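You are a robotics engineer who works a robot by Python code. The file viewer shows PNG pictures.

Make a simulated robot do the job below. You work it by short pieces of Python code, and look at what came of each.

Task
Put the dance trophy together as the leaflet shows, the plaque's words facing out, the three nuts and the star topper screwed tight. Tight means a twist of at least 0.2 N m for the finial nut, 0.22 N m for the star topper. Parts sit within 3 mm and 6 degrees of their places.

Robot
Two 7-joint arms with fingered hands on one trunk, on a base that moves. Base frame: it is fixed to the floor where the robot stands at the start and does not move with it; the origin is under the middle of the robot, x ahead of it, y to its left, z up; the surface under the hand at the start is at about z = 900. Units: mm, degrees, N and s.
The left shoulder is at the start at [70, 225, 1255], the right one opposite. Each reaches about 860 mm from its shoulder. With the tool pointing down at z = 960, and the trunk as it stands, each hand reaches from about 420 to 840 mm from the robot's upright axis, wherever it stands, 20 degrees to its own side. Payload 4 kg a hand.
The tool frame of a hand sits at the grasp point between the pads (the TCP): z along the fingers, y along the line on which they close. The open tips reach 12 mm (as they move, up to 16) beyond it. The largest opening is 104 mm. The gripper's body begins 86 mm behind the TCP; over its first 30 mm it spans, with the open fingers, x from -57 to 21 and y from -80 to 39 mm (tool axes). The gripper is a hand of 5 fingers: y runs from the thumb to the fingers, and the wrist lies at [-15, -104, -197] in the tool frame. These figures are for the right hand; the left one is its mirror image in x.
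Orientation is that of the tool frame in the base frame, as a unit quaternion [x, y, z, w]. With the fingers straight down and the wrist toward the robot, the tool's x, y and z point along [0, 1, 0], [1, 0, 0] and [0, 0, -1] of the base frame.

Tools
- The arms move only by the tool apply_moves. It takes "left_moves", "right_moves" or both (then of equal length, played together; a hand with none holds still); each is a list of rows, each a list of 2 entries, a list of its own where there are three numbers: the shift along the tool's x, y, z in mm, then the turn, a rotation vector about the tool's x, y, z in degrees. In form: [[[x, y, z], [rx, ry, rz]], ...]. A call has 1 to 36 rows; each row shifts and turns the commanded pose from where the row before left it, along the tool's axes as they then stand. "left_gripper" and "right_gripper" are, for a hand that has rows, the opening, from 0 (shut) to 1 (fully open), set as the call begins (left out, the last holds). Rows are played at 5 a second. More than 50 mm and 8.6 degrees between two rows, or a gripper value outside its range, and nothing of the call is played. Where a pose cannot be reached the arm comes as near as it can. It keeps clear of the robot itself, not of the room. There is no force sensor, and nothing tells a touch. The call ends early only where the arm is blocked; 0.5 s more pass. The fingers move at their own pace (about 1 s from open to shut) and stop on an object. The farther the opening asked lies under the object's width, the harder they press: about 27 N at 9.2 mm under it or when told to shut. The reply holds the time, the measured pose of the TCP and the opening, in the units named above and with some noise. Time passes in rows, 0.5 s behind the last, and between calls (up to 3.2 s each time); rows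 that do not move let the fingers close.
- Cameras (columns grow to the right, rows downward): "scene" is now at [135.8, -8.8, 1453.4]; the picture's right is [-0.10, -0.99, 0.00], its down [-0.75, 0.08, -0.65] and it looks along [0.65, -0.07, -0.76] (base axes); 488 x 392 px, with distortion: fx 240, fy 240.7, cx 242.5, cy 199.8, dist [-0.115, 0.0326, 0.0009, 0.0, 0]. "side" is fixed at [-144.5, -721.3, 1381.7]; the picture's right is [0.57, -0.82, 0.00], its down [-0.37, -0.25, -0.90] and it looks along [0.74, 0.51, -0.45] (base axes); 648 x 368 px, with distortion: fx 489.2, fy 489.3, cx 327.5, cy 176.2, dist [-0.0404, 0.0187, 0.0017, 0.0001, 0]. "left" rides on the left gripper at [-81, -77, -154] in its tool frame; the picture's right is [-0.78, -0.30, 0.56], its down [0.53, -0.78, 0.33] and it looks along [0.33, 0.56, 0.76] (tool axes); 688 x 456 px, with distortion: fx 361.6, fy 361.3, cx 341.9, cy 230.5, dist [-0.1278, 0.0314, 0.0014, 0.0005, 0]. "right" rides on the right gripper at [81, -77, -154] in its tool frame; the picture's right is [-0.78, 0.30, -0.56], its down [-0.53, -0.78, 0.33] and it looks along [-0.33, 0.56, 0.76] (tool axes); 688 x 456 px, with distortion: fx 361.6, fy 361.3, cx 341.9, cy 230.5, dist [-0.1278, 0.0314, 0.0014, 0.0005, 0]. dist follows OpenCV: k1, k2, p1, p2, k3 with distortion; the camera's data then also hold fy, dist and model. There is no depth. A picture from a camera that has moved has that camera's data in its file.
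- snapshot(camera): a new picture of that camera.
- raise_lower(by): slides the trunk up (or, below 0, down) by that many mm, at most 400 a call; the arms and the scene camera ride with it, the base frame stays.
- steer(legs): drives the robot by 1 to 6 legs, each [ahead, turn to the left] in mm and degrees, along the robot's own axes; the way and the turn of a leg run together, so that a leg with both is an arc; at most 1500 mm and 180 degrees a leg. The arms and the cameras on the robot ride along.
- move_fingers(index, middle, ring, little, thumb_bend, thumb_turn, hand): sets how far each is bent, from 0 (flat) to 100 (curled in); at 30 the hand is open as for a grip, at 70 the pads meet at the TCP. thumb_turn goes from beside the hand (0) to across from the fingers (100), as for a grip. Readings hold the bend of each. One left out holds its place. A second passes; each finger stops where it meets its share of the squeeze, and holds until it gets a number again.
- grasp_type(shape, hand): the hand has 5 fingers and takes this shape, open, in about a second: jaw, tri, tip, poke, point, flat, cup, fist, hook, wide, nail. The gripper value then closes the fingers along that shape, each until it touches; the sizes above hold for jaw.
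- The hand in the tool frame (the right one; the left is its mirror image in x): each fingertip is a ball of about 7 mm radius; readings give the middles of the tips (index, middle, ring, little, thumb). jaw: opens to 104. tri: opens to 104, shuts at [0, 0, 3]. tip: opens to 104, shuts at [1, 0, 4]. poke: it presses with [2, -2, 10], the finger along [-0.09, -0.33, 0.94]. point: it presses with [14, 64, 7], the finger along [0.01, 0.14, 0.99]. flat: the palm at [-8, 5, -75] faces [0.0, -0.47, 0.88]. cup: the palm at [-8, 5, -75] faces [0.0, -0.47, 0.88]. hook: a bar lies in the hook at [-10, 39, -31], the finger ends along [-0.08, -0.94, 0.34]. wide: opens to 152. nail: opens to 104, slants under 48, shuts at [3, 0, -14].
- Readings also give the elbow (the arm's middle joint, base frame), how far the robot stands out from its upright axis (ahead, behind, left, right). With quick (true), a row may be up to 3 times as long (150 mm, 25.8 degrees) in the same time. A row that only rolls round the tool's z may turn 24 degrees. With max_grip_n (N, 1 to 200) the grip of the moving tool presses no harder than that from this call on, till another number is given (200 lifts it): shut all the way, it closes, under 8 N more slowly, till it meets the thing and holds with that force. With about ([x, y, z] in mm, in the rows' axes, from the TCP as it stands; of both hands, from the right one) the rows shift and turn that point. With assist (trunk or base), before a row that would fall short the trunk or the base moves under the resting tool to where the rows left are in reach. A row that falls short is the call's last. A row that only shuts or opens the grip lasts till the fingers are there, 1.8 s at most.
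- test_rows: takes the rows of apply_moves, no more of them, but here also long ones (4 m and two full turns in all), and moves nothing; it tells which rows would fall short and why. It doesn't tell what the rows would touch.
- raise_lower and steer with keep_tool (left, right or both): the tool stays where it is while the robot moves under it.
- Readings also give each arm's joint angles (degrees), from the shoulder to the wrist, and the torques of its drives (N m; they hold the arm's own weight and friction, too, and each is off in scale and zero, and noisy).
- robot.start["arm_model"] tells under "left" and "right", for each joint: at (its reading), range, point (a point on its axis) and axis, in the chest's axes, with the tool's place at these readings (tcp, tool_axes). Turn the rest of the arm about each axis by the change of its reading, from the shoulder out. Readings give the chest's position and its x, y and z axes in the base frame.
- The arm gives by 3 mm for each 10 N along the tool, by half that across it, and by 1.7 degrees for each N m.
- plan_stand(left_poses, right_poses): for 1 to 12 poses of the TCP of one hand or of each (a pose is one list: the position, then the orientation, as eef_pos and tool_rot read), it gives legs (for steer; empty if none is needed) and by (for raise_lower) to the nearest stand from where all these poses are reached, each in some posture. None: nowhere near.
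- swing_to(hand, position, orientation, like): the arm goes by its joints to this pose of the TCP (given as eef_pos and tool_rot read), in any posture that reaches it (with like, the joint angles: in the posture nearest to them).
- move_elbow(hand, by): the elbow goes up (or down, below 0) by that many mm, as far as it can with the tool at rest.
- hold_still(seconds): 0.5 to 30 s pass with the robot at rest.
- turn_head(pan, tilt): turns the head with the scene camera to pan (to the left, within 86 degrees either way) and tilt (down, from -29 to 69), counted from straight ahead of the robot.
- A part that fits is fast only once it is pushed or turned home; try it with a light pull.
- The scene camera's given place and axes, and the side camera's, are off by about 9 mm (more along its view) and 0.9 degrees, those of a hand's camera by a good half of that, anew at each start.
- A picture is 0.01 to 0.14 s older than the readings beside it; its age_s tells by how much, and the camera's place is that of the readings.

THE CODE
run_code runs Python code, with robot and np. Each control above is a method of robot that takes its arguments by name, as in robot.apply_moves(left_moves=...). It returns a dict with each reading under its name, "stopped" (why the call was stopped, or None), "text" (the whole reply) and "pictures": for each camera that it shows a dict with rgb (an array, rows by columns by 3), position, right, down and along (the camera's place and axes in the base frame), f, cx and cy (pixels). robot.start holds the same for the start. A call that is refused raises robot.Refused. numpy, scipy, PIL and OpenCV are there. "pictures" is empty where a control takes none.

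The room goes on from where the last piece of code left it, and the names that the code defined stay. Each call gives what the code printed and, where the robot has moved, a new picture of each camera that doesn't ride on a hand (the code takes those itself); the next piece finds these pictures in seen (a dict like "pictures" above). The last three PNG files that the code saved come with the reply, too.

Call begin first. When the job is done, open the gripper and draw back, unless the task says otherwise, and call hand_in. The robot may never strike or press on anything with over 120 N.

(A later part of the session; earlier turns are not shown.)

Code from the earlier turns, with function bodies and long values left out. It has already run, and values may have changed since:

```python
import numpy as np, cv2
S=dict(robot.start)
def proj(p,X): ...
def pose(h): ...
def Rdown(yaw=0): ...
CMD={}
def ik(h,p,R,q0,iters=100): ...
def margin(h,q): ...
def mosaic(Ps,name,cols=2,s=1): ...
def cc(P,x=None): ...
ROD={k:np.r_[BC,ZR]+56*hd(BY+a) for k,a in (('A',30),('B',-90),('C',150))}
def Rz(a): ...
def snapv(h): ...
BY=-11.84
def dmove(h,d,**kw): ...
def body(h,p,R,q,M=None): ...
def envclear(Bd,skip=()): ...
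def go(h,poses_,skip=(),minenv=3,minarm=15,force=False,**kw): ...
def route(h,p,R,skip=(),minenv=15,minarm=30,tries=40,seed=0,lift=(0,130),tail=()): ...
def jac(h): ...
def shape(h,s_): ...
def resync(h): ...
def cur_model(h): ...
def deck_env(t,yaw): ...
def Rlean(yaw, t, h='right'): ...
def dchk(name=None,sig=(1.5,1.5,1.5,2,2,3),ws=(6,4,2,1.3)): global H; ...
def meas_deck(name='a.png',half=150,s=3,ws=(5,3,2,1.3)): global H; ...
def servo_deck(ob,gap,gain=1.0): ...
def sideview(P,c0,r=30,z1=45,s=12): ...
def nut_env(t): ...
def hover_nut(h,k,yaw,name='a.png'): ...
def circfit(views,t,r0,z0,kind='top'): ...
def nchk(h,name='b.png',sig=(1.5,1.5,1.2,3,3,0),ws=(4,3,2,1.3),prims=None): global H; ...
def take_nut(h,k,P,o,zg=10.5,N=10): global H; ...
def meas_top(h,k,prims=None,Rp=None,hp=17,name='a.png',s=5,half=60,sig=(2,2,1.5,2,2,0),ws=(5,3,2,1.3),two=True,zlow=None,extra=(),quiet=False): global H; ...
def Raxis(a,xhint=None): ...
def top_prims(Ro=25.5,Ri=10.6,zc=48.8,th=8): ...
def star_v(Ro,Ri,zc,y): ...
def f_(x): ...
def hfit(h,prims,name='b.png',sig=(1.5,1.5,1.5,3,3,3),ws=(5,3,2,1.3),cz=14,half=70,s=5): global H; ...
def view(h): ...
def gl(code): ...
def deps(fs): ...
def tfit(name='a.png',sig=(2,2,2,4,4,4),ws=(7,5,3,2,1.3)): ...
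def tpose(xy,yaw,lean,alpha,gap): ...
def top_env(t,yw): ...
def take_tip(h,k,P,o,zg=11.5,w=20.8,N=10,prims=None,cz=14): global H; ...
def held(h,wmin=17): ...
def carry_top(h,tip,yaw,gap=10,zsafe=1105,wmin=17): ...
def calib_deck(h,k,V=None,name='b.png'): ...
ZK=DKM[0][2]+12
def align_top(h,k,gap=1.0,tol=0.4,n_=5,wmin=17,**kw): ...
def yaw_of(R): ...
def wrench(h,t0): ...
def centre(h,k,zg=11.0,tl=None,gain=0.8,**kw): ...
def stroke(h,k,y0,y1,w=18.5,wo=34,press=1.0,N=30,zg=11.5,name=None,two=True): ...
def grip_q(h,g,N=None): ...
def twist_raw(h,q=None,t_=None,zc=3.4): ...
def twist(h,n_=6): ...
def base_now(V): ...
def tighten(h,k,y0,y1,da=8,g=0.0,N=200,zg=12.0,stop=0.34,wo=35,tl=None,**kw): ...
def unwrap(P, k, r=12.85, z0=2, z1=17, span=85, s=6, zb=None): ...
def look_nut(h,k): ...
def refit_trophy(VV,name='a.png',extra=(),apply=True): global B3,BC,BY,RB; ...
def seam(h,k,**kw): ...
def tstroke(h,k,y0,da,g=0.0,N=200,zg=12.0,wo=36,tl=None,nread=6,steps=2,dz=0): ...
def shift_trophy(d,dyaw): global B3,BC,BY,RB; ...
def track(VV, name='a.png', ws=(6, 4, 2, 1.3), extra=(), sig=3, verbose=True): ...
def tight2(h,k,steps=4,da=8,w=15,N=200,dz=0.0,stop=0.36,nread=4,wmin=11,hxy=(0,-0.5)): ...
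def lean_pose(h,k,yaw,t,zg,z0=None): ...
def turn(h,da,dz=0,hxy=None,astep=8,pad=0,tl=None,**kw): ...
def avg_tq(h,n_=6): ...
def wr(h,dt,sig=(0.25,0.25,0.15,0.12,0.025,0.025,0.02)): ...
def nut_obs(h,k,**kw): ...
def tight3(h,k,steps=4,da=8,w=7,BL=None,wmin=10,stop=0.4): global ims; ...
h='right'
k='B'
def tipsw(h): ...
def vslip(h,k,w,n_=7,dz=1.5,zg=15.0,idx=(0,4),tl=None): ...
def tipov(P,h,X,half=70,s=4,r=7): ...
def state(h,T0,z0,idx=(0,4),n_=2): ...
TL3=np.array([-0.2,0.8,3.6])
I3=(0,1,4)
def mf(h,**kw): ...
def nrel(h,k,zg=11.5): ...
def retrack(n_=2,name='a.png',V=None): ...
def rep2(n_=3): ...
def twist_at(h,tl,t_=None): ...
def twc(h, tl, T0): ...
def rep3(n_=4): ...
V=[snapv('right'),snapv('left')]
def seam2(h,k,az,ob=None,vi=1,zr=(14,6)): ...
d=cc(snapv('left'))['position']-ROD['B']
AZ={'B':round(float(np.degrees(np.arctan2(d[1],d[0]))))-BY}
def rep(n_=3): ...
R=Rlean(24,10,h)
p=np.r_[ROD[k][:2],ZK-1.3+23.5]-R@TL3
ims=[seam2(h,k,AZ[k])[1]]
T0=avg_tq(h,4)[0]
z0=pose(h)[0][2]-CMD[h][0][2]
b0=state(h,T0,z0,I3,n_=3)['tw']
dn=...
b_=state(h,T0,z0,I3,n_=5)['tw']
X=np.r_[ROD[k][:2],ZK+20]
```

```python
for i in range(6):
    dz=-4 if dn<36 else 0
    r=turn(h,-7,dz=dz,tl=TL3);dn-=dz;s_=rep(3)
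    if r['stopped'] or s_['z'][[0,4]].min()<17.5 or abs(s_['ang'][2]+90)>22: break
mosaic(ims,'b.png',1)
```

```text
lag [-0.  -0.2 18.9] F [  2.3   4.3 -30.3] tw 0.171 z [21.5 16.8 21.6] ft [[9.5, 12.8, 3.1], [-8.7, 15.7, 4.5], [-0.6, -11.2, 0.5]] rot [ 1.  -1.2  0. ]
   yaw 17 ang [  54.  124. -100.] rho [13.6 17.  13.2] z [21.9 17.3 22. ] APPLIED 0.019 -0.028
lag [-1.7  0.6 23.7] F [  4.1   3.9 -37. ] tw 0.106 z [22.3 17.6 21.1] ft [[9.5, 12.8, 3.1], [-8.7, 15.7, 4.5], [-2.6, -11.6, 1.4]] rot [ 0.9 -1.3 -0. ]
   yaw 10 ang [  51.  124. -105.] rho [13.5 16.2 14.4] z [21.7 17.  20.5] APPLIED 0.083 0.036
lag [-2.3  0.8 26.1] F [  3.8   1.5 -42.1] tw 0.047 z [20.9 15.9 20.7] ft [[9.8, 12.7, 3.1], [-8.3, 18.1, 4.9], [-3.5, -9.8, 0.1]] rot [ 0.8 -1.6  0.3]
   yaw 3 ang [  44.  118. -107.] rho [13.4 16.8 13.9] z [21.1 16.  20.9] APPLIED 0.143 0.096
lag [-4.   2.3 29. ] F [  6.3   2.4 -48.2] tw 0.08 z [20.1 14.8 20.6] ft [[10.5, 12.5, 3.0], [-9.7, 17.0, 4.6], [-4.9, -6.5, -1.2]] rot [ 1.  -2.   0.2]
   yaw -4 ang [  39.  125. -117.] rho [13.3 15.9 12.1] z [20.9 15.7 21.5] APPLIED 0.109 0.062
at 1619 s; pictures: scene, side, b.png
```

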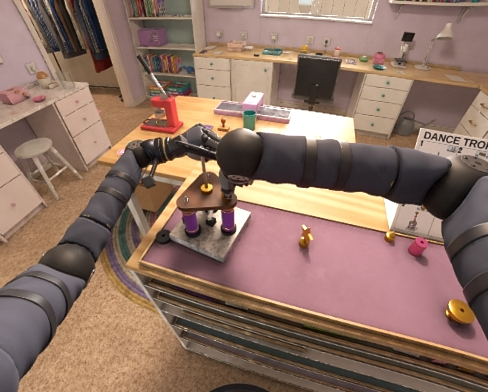

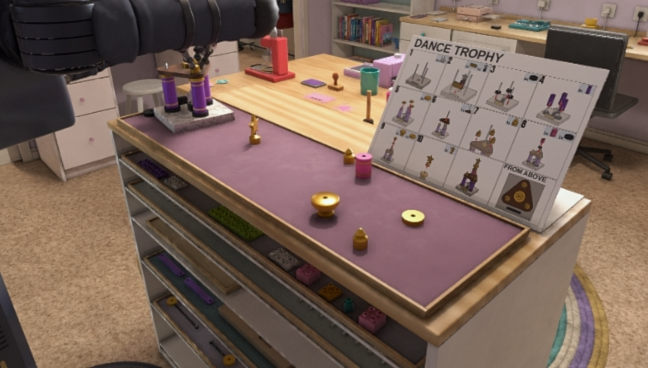

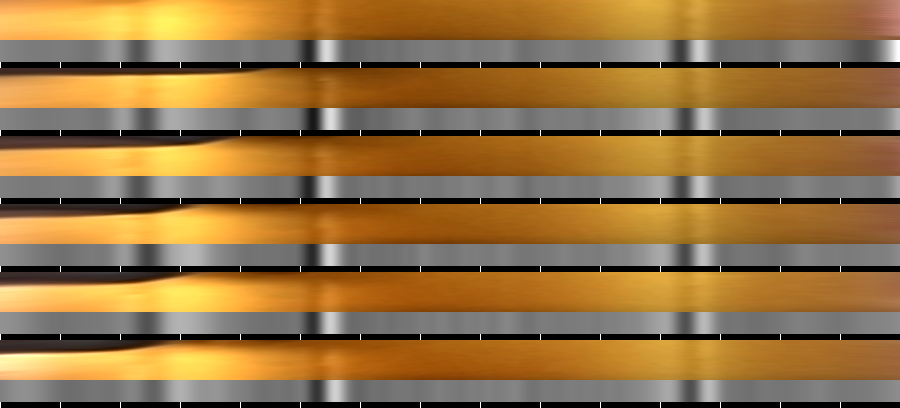

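```python
dmove(h,[0,0,dn-3],step=6,verbose=False);grip_q(h,38/104);resync(h);dmove(h,[0,0,45],verbose=False,pad=1);resync('left')
o=retrack();ims.append(seam2(h,k,AZ[k])[1]);mosaic([ims[0],ims[-1]],'b.png',1)
shape(h,'tip');grip_q(h,40/104)
q0=np.array(S[h+'_joint angles']);M=cur_model(h)
for t in (70,80,90):
    out=[]
    for y in range(-30,91,10):
        R=Rlean(y,t,h);p=np.r_[ROD[k][:2],ZK+10.5]-R@[0,-0.8,-0.5]
        q,ok=ik(h,p,R,q0,60)
        Hs=np.c_[M[:,:3]@R.T+p,M[:,3]]
        out.append((y,int(margin(h,q).min()) if ok else None,envclear(body(h,p,R,q,M),('nB',))))
    print(t,out)
```

```text
trophy at [694.4  320.95] -20.2 deck rel [ 1.16 -0.12]
cams [[-0.05, 0.03, 0.09], [0.06, -0.04, 0.57]]
base t [694.44 321.06 933.51] d [ 0.04  0.11 -0.09 -0.    0.    0.05] sd [0.42 0.42 0.07 0.   0.   0.05] inl [(0, 238, 246), (1, 108, 139)]
deck t [ 695.47  320.91 1041.13] d [-0.09  0.08  0.07  0.   -0.    0.08] sd [0.42 0.42 0.07 0.   0.   0.05] inl [(0, 332, 377), (1, 168, 192)]
trophy at [694.44 321.06] -20.15 deck rel [ 1.04 -0.15]
70 [(-30, 16, (1.7583615597986864, 'deck')), (-20, 25, (1.859077110490043, 'deck')), (-10, 29, (1.8590771104900412, 'deck')), (0, 34, (1.8590771104900554, 'deck')), (10, 40, (1.8590771104900607, 'deck')), (20, 48, (1.8590771104900519, 'deck')), (30, 46, (1.8590771104900377, 'deck')), (40, 40, (1.8590771104900554, 'deck')), (50, 37, (1.8590771104900448, 'deck')), (60, 32, (-4.588548080238475, 'deck')), (70, 17, (-10.64672744465247, 'deck')), (80, None, (-10.64672744465247, 'deck')), (90, None, (-10.64672744465247, 'deck'))]
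80 [(-30, 9, (2.347663439604048, 'deck')), (-20, 18, (2.445425833070752, 'deck')), (-10, 31, (2.4454258330707397, 'deck')), (0, 36, (2.445425833070752, 'deck')), (10, 43, (2.445425833070752, 'deck')), (20, 48, (2.4454258330707486, 'deck')), (30, 39, (2.4454258330707432, 'deck')), (40, 35, (1.483166385359704, 'deck')), (50, 32, (-0.79281259799086, 'deck')), (60, 29, (-7.0884051552855425, 'deck')), (70, None, (-11.348888736123854, 'deck')), (80, None, (-12.945389340752197, 'deck')), (90, None, (-14.54188994538054, 'deck'))]
90 [(-30, 0, (1.0467486310505034, 'deck')), (-20, 9, (1.04674863105053, 'deck')), (-10, 25, (1.0467486310505105, 'deck')), (0, 40, (1.0467486310505247, 'deck')), (10, 47, (1.0467486310505514, 'deck')), (20, 31, (1.0467486310504963, 'deck')), (30, 33, (1.04674863105053, 'deck')), (40, 30, (-2.5974588116222703, 'deck')), (50, 27, (-6.044567938561613, 'deck')), (60, 24, (-6.0445679385616895, 'deck')), (70, None, (-6.044567938561704, 'deck')), (80, None, (-6.044567938561704, 'deck')), (90, None, (-8.644567938561703, 'deck'))]
at 1626 s; pictures: scene, side, a.png, b.png
```

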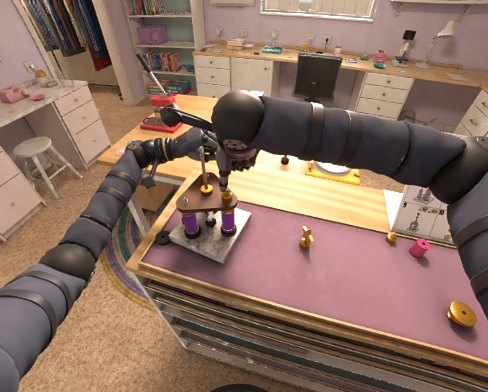

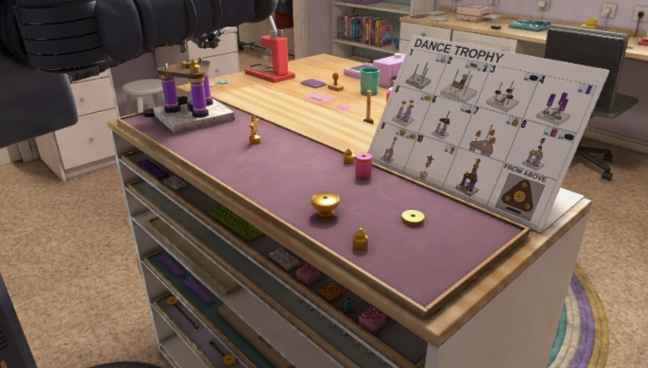

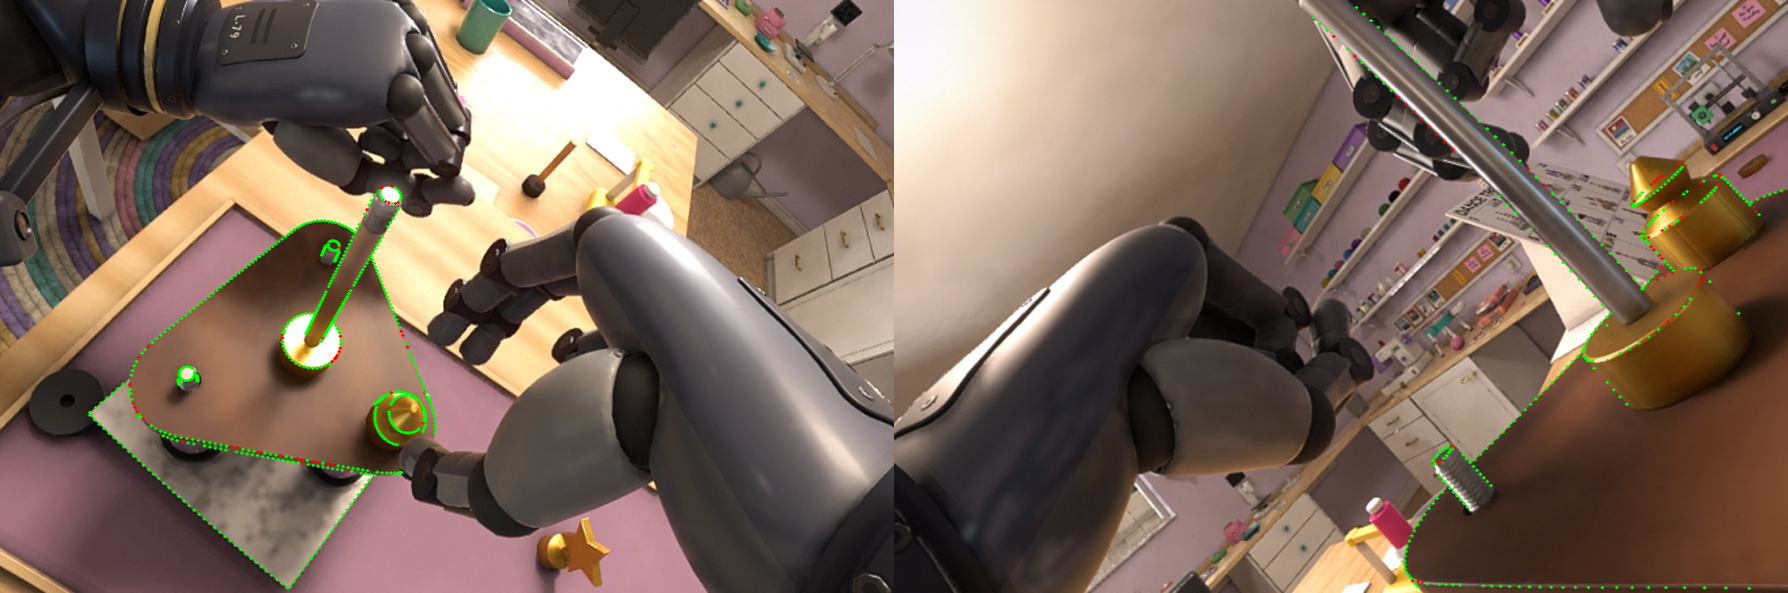

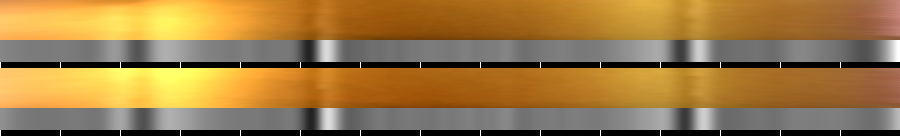

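```python
TLS=np.array([0.2,-0.8,-1.5]);R=Rlean(25,85,h);p=np.r_[ROD[k][:2],ZK+11.5]-R@TLS;pre=p-R[:,2]*50+[0,0,12]
rt=route(h,pre,R,tail=[(p,R)],minenv=8,minarm=15);go(h,rt,pad=1,step=20,minarm=12);resync(h);go(h,[(pre,R)],pad=1)
o=retrack();p=np.r_[ROD[k][:2],ZK+11.5]-R@TLS
go(h,[(p+[0,0,2]-R[:,2]*20,R),(p,R)],pad=1,step=8,minenv=1)
for i in range(2): ob,e_=centre(h,k,12.8,tl=TLS)
print(e_,tipsw(h)[[0,4],2]-ZK)
X=np.r_[ROD[k][:2],ZK+12];mosaic([tipov(snapv('left'),h,X,half=90,s=4),tipov(snapv('right'),h,X,half=90,s=4)],'b.png',2)
```

```text
path (20.7, 'nB') 50 right at [ 696.7  225.9 1080.1] err [ 0.4   0.88 -0.48] [-0.04  0.22  0.02] w 39.5 t 1629.4
path (31.2, 'deck') 61 right at [ 696.4  224.  1080.5] err [ 0.1  -1.02 -0.08] [-0.08  0.15 -0.02] w 39.5 t 1629.9
trophy at [694.47 321.45] -20.09 deck rel [0.98 0.19]
cams [[-0.02, -0.26, 0.41], [0.03, 0.28, 0.54]]
base t [694.37 321.28 933.48] d [-0.1  -0.17 -0.12  0.    0.    0.02] sd [0.43 0.42 0.07 0.   0.   0.07] inl [(0, 154, 201), (1, 111, 137)]
deck t [ 695.39  321.2  1041.16] d [-0.06 -0.44  0.1   0.   -0.    0.03] sd [0.42 0.42 0.07 0.   0.   0.06] inl [(0, 279, 310), (1, 170, 186)]
trophy at [694.37 321.28] -20.07 deck rel [ 1.02 -0.08]
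path (2.2, 'deck') 54 right at [ 675.   270.1 1065.1] err [-0.25 -0.26  0.87] [-0.24  0.06  0.04] w 39.4 t 1632.6
[ 0.07  0.96 -0.29] [ 9.94 11.16]
at 1634 s; pictures: scene, side, a.png, b.png
```

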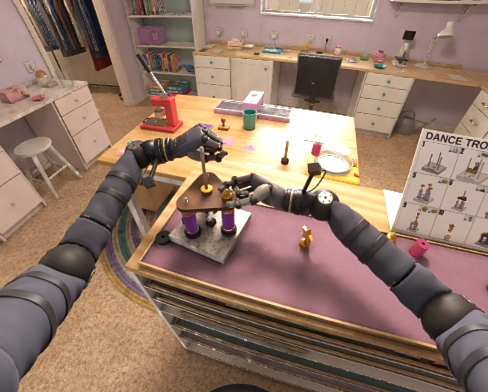

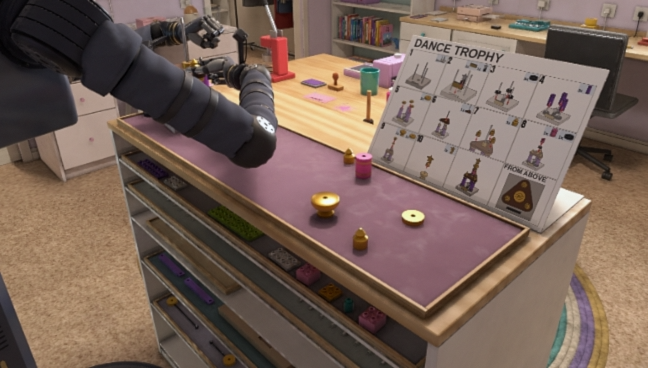

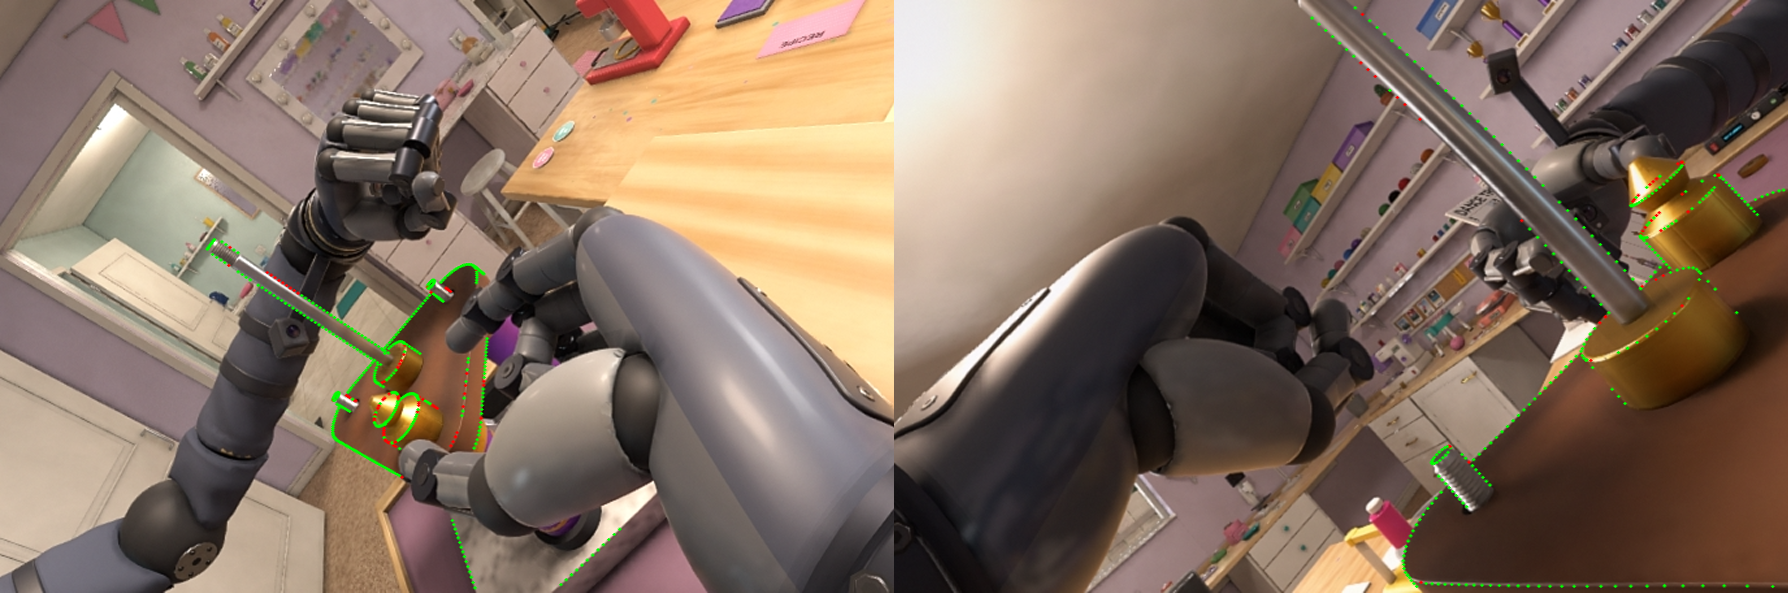

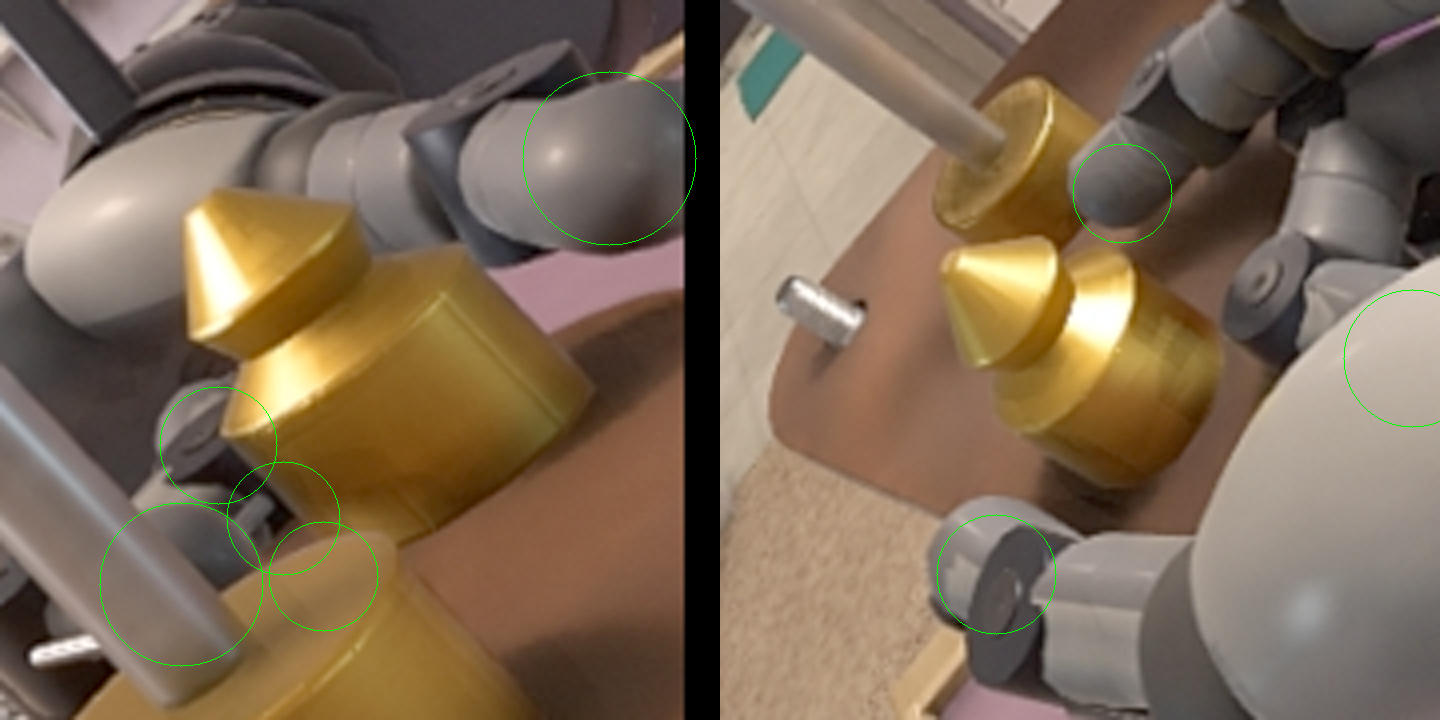

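```python
def repS(n_=2):
    T=avg_tq(h,n_)[0];J=jac(h)[:3];w=np.array([1,1,1,1,3,4,4.]);F=np.linalg.lstsq(J.T*w[:,None],(T-T0)*w,rcond=None)[0]
    ob,im=seam2(h,k,AZ[k]);ims.append(im);P=ob['P'];r_=P['TR'].T@(ob['rel']+[0,0,12.8]);ft=np.array(S[h+'_fingertips'])[[0,4]]
    print('yaw',round(yaw_of(CMD[h][1])),'w',S[h+'_gripper_width'],'F tool',np.round(P['TR'].T@F,1),'ft',ft.tolist(),'nut',np.round(r_,1),'shift',np.round(ob['t'][:2]-ROD[k][:2],1),'T',np.round(T[4:]-T0[4:],2));pics.append(tipov(P,h,X,half=70,s=3));return r_
T0=avg_tq(h,4)[0];ims=[];pics=[];r0=repS(1)
for w in (19,15,11,7):
    grip_q(h,w/104,200);r_=repS()
    if abs(r_[2]-r0[2])>3.5: break
mosaic(pics,'a.png',3);mosaic(ims,'b.png',1)
```

```text
yaw 25 w 39.4 F tool [0.1 0.1 0.1] ft [[0.1, 27.1, 4.8], [1.2, -28.1, 2.7]] nut [-0.6 -1.1 -2. ] shift [-0.  -0.1] T [0.05 0.02 0.01]
yaw 25 w 17.0 F tool [ 5.3  1.4 -0.1] ft [[-0.2, 13.7, 4.1], [1.1, -15.5, 3.3]] nut [ 1.1 -0.8 -1.4] shift [-0. -0.] T [0.73 0.5  0.11]
yaw 25 w 12.3 F tool [ 5.   1.5 -0.5] ft [[0.6, 12.7, 4.0], [0.0, -15.1, 3.1]] nut [ 1.1 -0.8 -1.7] shift [-0.  -0.2] T [0.65 0.56 0.1 ]
yaw 25 w 11.8 F tool [ 5.2  1.2 -0.4] ft [[-0.5, 12.4, 4.3], [0.0, -15.1, 3.1]] nut [ 1.4 -0.8 -2.1] shift [ 0.1 -0.2] T [0.7  0.48 0.11]
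yaw 25 w 9.7 F tool [ 5.5  0.9 -1.3] ft [[1.1, 10.7, 4.0], [-0.3, -13.2, 3.0]] nut [ 2.7 -1.  -4.7] shift [ 0.8 -0.4] T [0.73 0.54 0.15]
at 1642 s; pictures: scene, side, a.png, b.png
```

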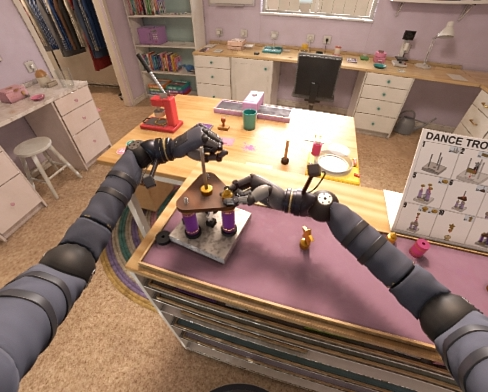

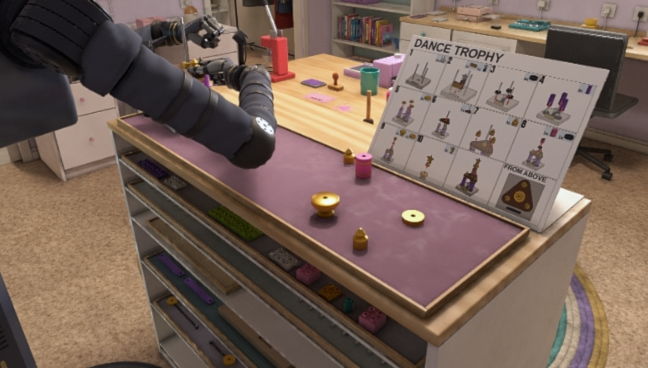

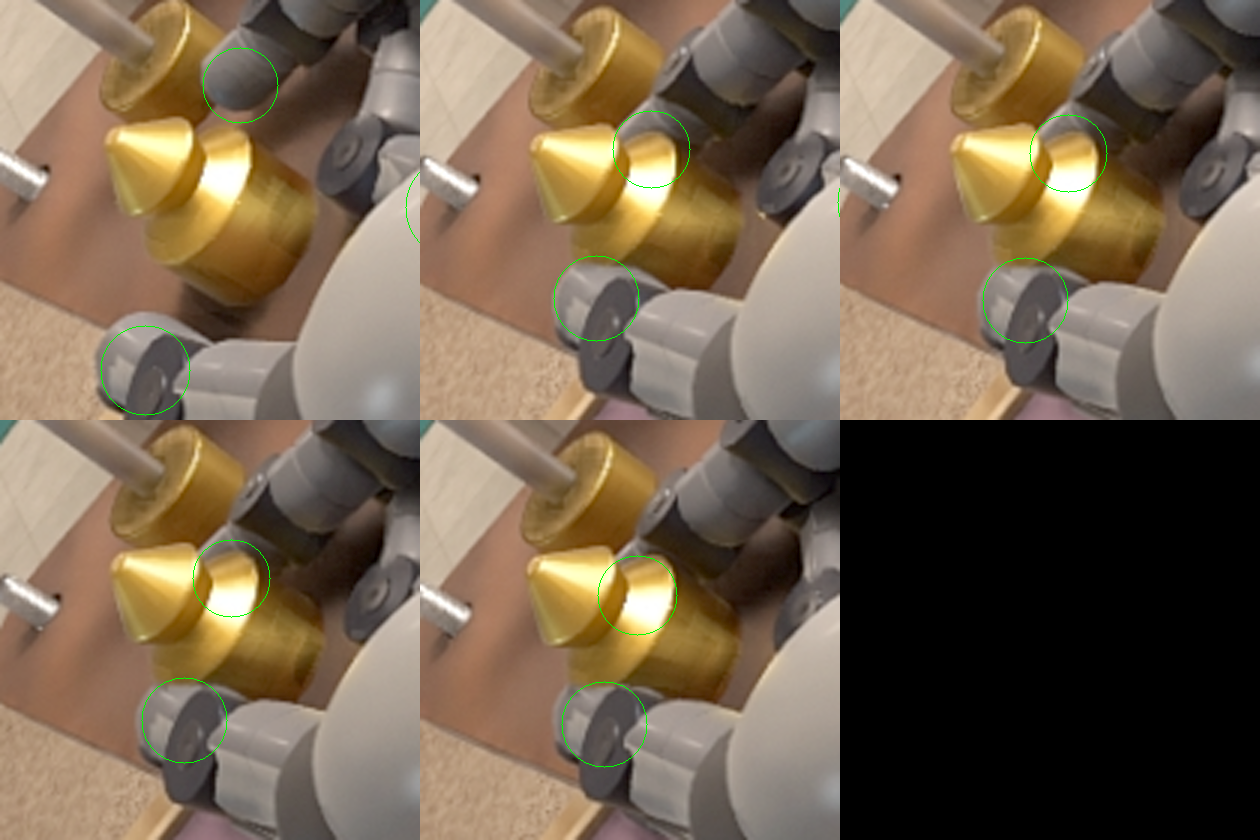

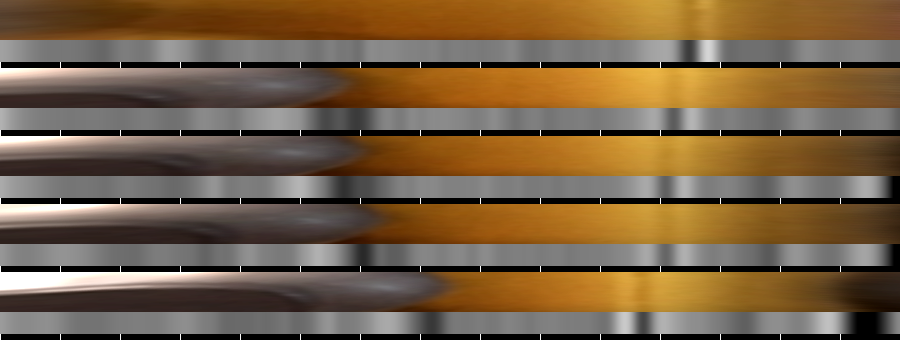

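```python
mosaic([tipov(snapv('left'),h,X,half=90,s=4),tipov(snapv('right'),h,X,half=90,s=4)],'a.png',2);print(S[h+'_bend'],S[h+'_fingertips'],tipsw(h)[[0,4]]-np.r_[ROD[k][:2],ZK])
```

```text
[66.0, 99.0, 100.0, 100.0, 66.0, 100.0] [[1.1, 10.7, 4.0], [-8.9, -2.6, -56.2], [-25.6, -6.3, -63.3], [-37.2, -6.9, -69.1], [-0.3, -13.2, 3.0]] [[  6.2   10.56   8.91]
 [-14.96  -0.61   7.56]]
at 1642 s; pictures: a.png
```

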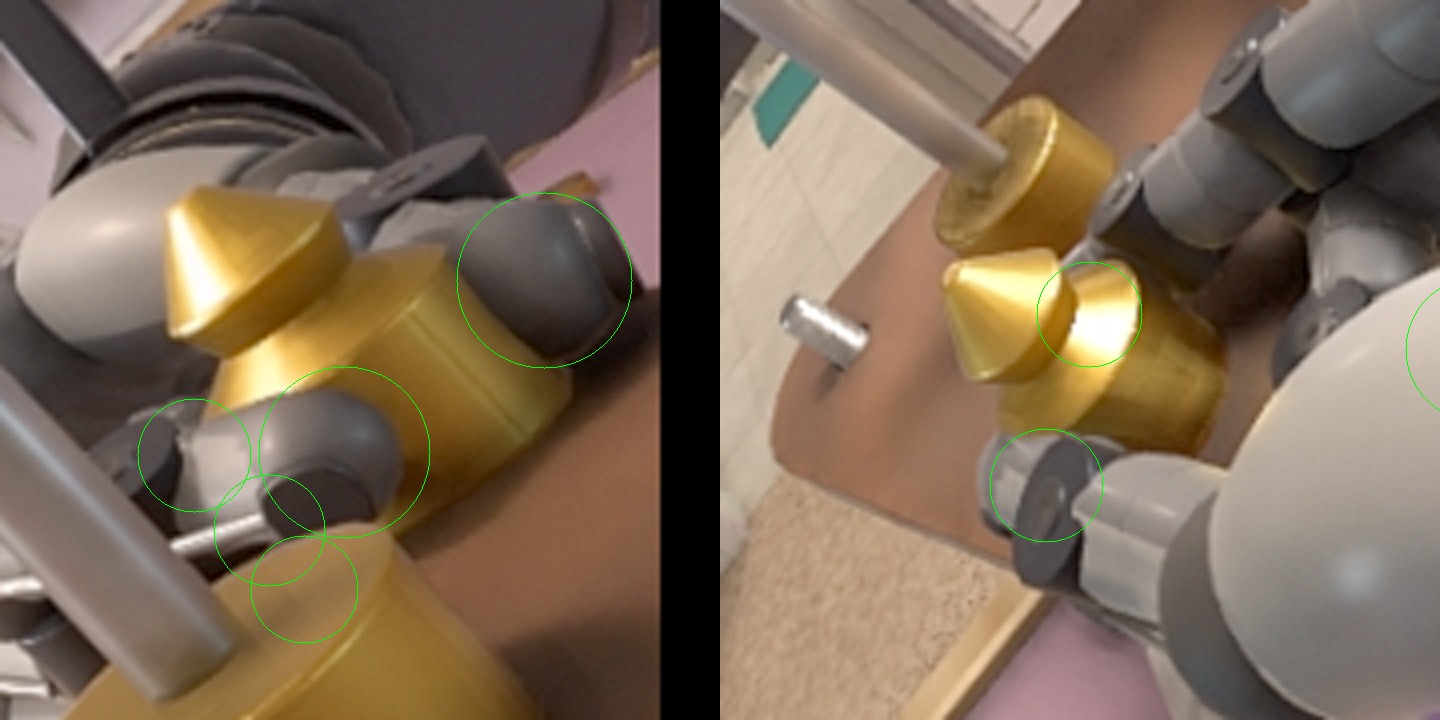

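```python
TLS2=np.array([0.2,-0.9,-2.5]);ims=ims[-1:];pics=[]
for i in range(4):
    turn(h,-5,tl=TLS2);r_=repS(3)
    if r_[2]>1 or r_[2]<-9: break
mosaic(pics,'a.png',4);mosaic(ims,'b.png',1)
```

```text
yaw 20 w 7.8 F tool [ 4.9  1.7 -2.5] ft [[1.1, 10.1, 4.5], [-0.3, -13.2, 3.0]] nut [ 0.5 -0.3 -4.7] shift [ 0.5 -0.9] T [0.53 0.89 0.13]
yaw 15 w 7.4 F tool [ 4.4  1.8 -3.4] ft [[1.1, 12.0, 5.5], [-0.4, -15.7, 3.0]] nut [ 1.  -0.9 -2.8] shift [ 0.3 -0.9] T [0.32 1.1  0.13]
yaw 10 w 6.6 F tool [ 4.2  1.8 -1.7] ft [[1.0, 12.5, 5.2], [-0.2, -13.9, 3.9]] nut [ 1.4 -0.6 -2.5] shift [ 0.1 -0.9] T [0.21 0.97 0.09]
yaw 5 w 6.9 F tool [4.1 4.1 3.8] ft [[0.3, 13.3, 5.6], [-0.2, -16.0, 4.0]] nut [ 1.2 -0.9 -1.6] shift [ 0. -1.] T [-0.13  0.72  0.05]
at 1649 s; pictures: scene, side, a.png, b.png
```

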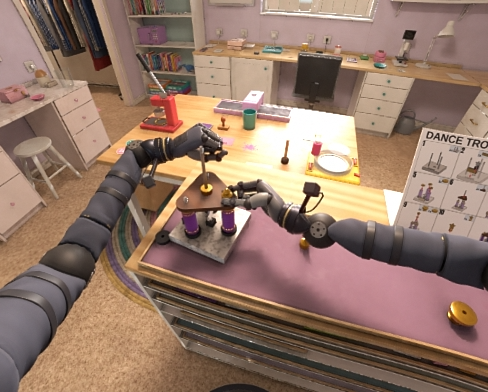

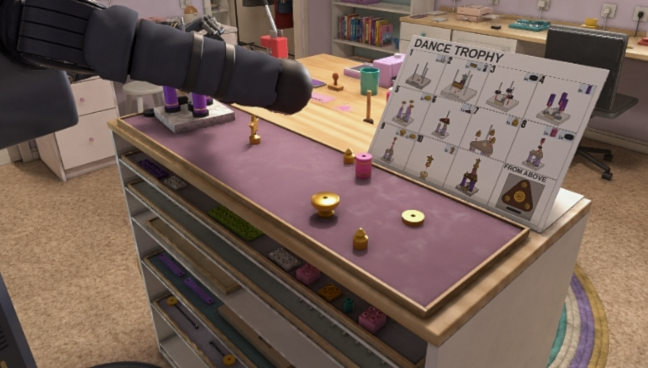

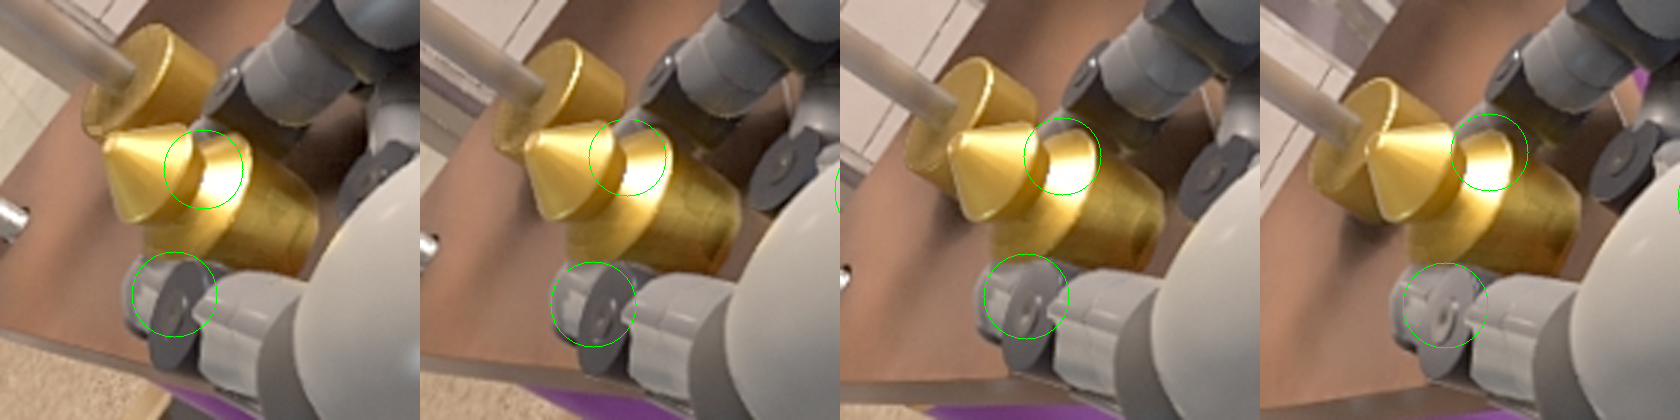

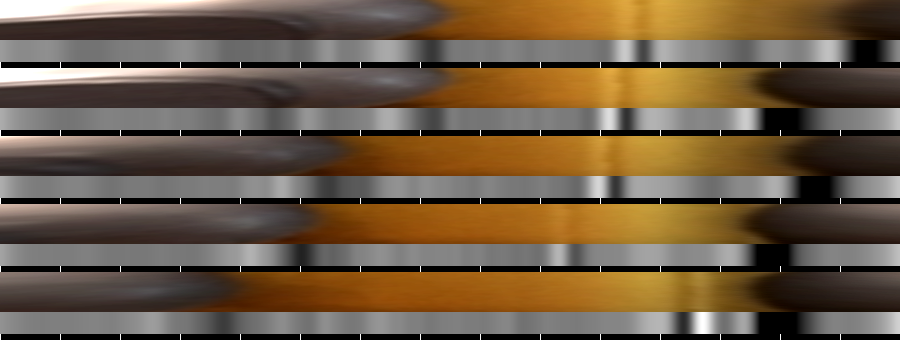

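```python
T1=avg_tq(h,6)[0];ob,im=seam2(h,k,AZ[k]);ims=[im]
grip_q(h,16/104);ims.append(seam2(h,k,AZ[k])[1]);grip_q(h,38/104);T2=avg_tq(h,6)[0];ims.append(seam2(h,k,AZ[k])[1]);print(T1-T2,wr(h,T1-T2))
resync(h);R=CMD[h][1];dmove(h,-R[:,2]*45+[0,0,8],step=12,pad=1);resync(h);resync('left');o=retrack();ob,im=seam2(h,k,AZ[k]);ims.append(im);mosaic(ims,'b.png',1)
```

```text
[ 2.29 -1.    1.41  0.57 -0.06  0.47  0.04] (array([1.13, 1.86, 2.82]), np.float64(-0.0670287376258258), 0.0702272557276344, np.float64(0.11668970506999314))
right at [ 680.9  227.3 1074.8] err [ 0.5   1.11 -2.73] [ 0.07  0.22 -0.1 ] w 36.1 t 1658.2
trophy at [694.43 321.11] -19.64 deck rel [1.13 0.67]
cams [[0.58, -0.75, -0.38], [-0.63, 0.81, 0.97]]
base t [695.13 320.6  933.46] d [ 0.7  -0.51 -0.14  0.    0.   -0.02] sd [0.43 0.42 0.07 0.   0.   0.06] inl [(0, 179, 210), (1, 108, 128)]
deck t [ 696.14  320.77 1041.18] d [ 0.57 -1.01  0.12  0.   -0.    0.05] sd [0.42 0.42 0.07 0.   0.   0.06] inl [(0, 318, 355), (1, 178, 196)]
trophy at [695.13 320.6 ] -19.66 deck rel [1.01 0.18]
at 1658 s; pictures: scene, side, a.png, b.png
```

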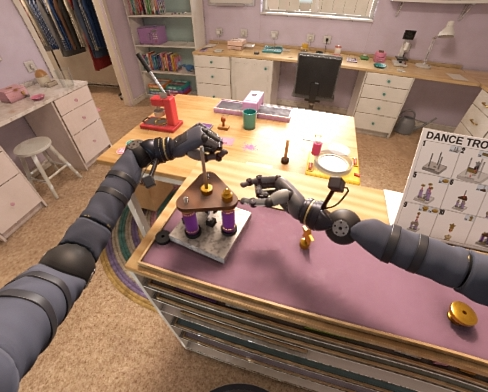

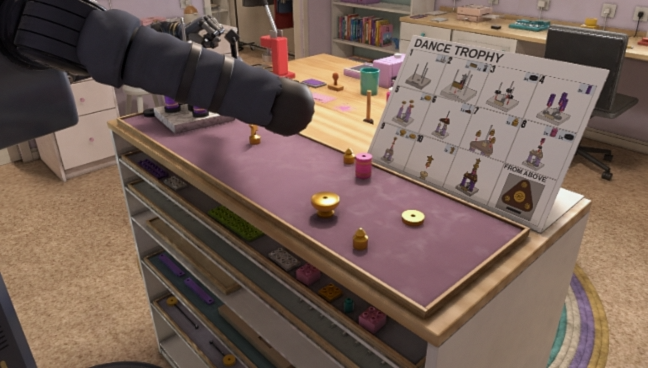

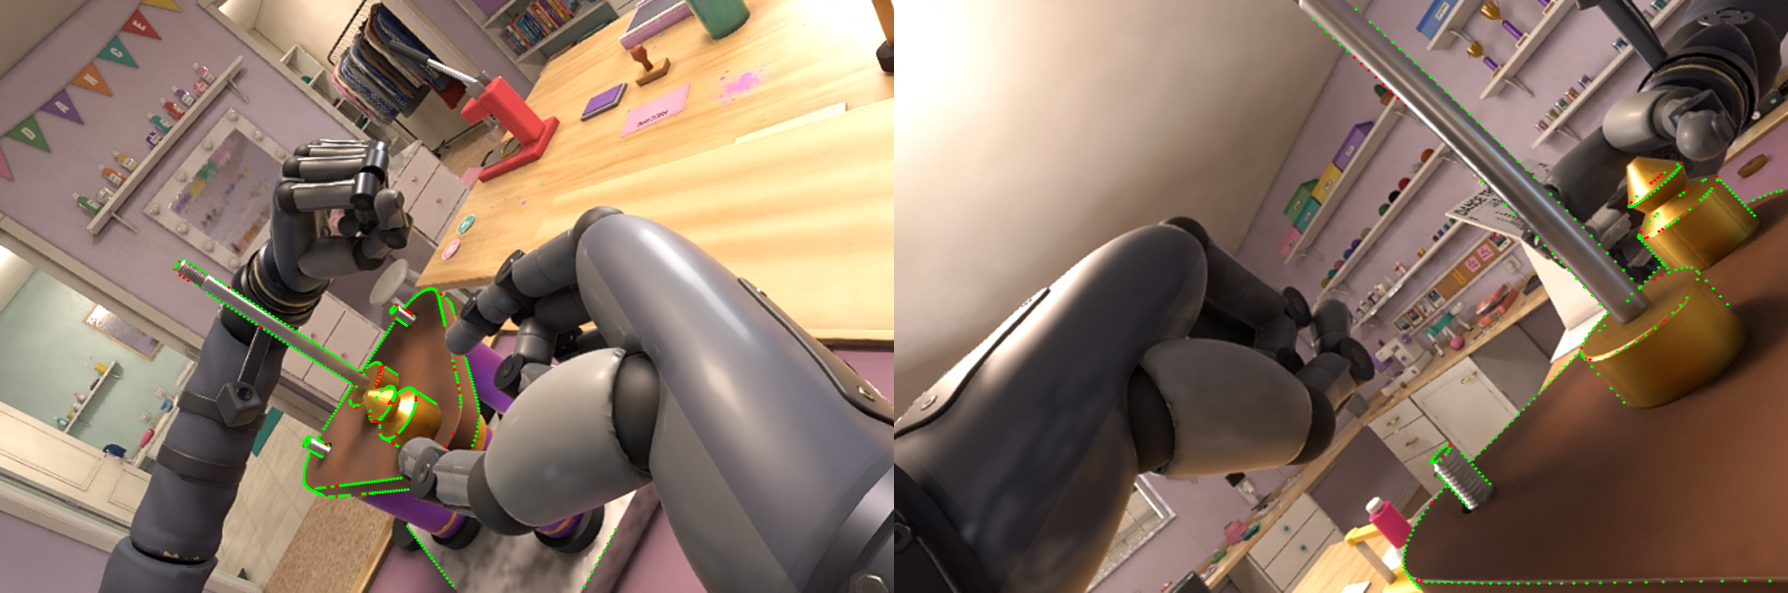

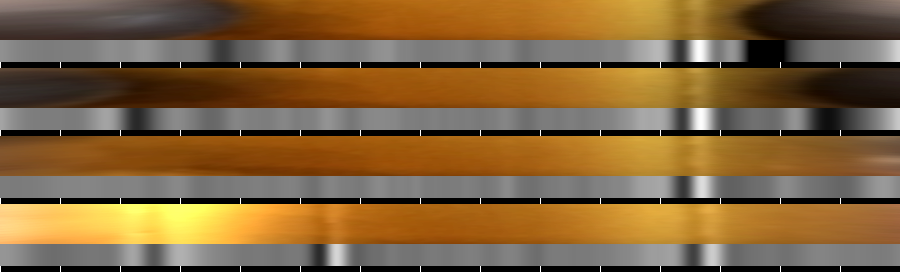

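```python
TLS=np.array([0.2,-0.8,-4.5]);R=Rlean(30,85,h);p=np.r_[ROD[k][:2],ZK+12]-R@TLS;pre=p-R[:,2]*45+[0,0,8]
go(h,[(pre+[0,0,3],Rz(4)@R),(pre,R),(p+[0,0,2]-R[:,2]*20,R),(p,R)],pad=1,step=10,minenv=1)
for i in range(2): ob,e_=centre(h,k,13.3,tl=TLS)
T0=avg_tq(h,4)[0];ims=[];pics=[];r0=repS(1)
for w in (15,7):
    grip_q(h,w/104,200);r_=repS()
for i in range(8):
    turn(h,-4,tl=TLS);r_=repS(2)
    if r_[2]>-0.5 or r_[2]<-11: break
mosaic(pics,'a.png',4);mosaic(ims,'b.png',1)
```

```text
NOT MOVED {'ik': True, 'env': (0.1, 'deck'), 'arm': 51, 'mg': 38, 'q': array([ 43.52,  22.41, -49.15,  80.47, 121.75, -44.59,  11.58])} every row is in reach
Traceback (most recent call last):
  File "code235", line 2, in <module>
    go(h,[(pre+[0,0,3],Rz(4)@R),(pre,R),(p+[0,0,2]-R[:,2]*20,R),(p,R)],pad=1,step=10,minenv=1)
    ~~^^^^^^^^^^^^^^^^^^^^^^^^^^^^^^^^^^^^^^^^^^^^^^^^^^^^^^^^^^^^^^^^^^^^^^^^^^^^^^^^^^^^^^^^
  File "code37", line 38, in go
    print('NOT MOVED',pc,t);raise RuntimeError('path')
                            ^^^^^^^^^^^^^^^^^^^^^^^^^^
RuntimeError: path
at 1658 s; pictures: scene, side
```

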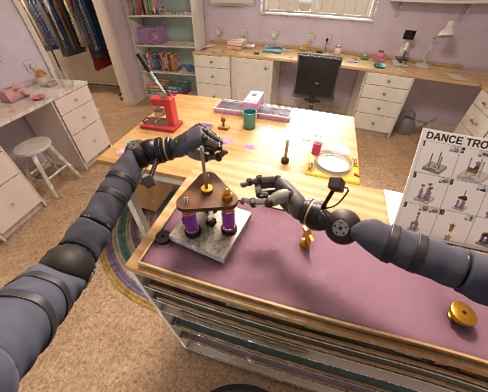

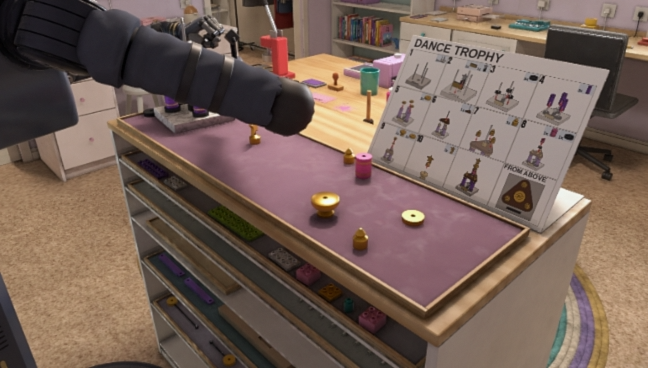

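```python
R=Rlean(22,80,h);p=np.r_[ROD[k][:2],ZK+12]-R@TLS;pre=p-R[:,2]*45+[0,0,8]
go(h,[(pre+[0,0,3],Rz(4)@R),(pre,R),(p+[0,0,2]-R[:,2]*20,R),(p,R)],pad=1,step=10,minenv=1)
for i in range(2): ob,e_=centre(h,k,13.3,tl=TLS)
T0=avg_tq(h,4)[0];ims=[];pics=[];r0=repS(1)
for w in (15,7):
    grip_q(h,w/104,200);r_=repS()
for i in range(8):
    turn(h,-4,tl=TLS);r_=repS(2)
    if r_[2]>-0.5 or r_[2]<-11: break
mosaic(pics,'a.png',4);mosaic(ims,'b.png',1)
```

```text
path (2.5, 'deck') 54 right at [ 676.2  270.9 1063.4] err [ 0.82 -1.34 -0.68] [ 0.07 -0.03 -0.01] w 36.6 t 1662.3
yaw 22 w 36.5 F tool [-0.7 -0.2  0.1] ft [[-0.1, 27.1, 3.3], [0.0, -26.7, 3.3]] nut [-0.5 -0.8 -4.1] shift [-0.2 -0.4] T [-0.12 -0.1  -0.01]
yaw 22 w 13.3 F tool [ 3.3  1.3 -1.6] ft [[1.0, 12.1, 4.6], [0.1, -13.9, 2.2]] nut [ 1.3 -0.2 -5.7] shift [ 0.4 -0.6] T [0.36 0.66 0.03]
yaw 22 w 6.2 F tool [ 4.8  1.  -2.7] ft [[1.0, 8.7, 3.5], [-0.1, -12.7, 3.2]] nut [ 1.1 -0.3 -6.4] shift [ 0.4 -1.1] T [0.56 0.8  0.2 ]
yaw 18 w 6.7 F tool [ 2.1  2.1 -2.1] ft [[0.1, 12.8, 4.2], [-0.3, -15.0, 3.7]] nut [-0.6 -0.6 -6.9] shift [ 1.7 -1.1] T [0.12 0.83 0.04]
yaw 14 w 6.5 F tool [ 2.4  2.4 -1.1] ft [[0.1, 12.8, 4.2], [0.5, -16.8, 3.9]] nut [ 0.2 -0.9 -6.5] shift [ 1.5 -1.3] T [-0.02  0.8   0.05]
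yaw 10 w 6.5 F tool [3.4 3.1 0.4] ft [[0.1, 12.8, 4.2], [0.5, -16.8, 3.9]] nut [-0.2 -0.8 -6.8] shift [ 1.6 -1.5] T [-0.08  0.96  0.06]
yaw 6 w 6.7 F tool [ 0.9 -1.1 -3.9] ft [[0.1, 12.8, 4.2], [0.3, -15.2, 3.7]] nut [-0.3 -0.  -6.8] shift [ 1.4 -1.5] T [-0.22  0.52  0.  ]
yaw 2 w 6.8 F tool [-0.  -3.2 -4.3] ft [[0.1, 12.8, 4.2], [0.3, -15.2, 3.7]] nut [-0.6 -0.4 -7.4] shift [ 1.  -1.4] T [-0.26  0.36 -0.02]
yaw -2 w 6.8 F tool [ 1.7 -3.4 -3. ] ft [[0.1, 12.8, 4.2], [0.3, -15.2, 3.7]] nut [ 0.6 -0.8 -6.8] shift [ 1.2 -1.5] T [-0.28  0.76  0.02]
yaw -6 w 6.8 F tool [ 0.9 -5.3 -4. ] ft [[0.1, 12.8, 4.2], [0.3, -15.2, 3.7]] nut [-0.6 -0.4 -7. ] shift [ 1.  -1.4] T [-0.29  0.68  0.05]
yaw -10 w 6.7 F tool [ 0.6 -5.9 -3.3] ft [[0.1, 12.8, 4.2], [0.3, -15.2, 3.7]] nut [-0.4 -0.3 -6.9] shift [ 0.9 -1.4] T [-0.3   0.64  0.  ]
at 1677 s; pictures: scene, side, a.png, b.png
```

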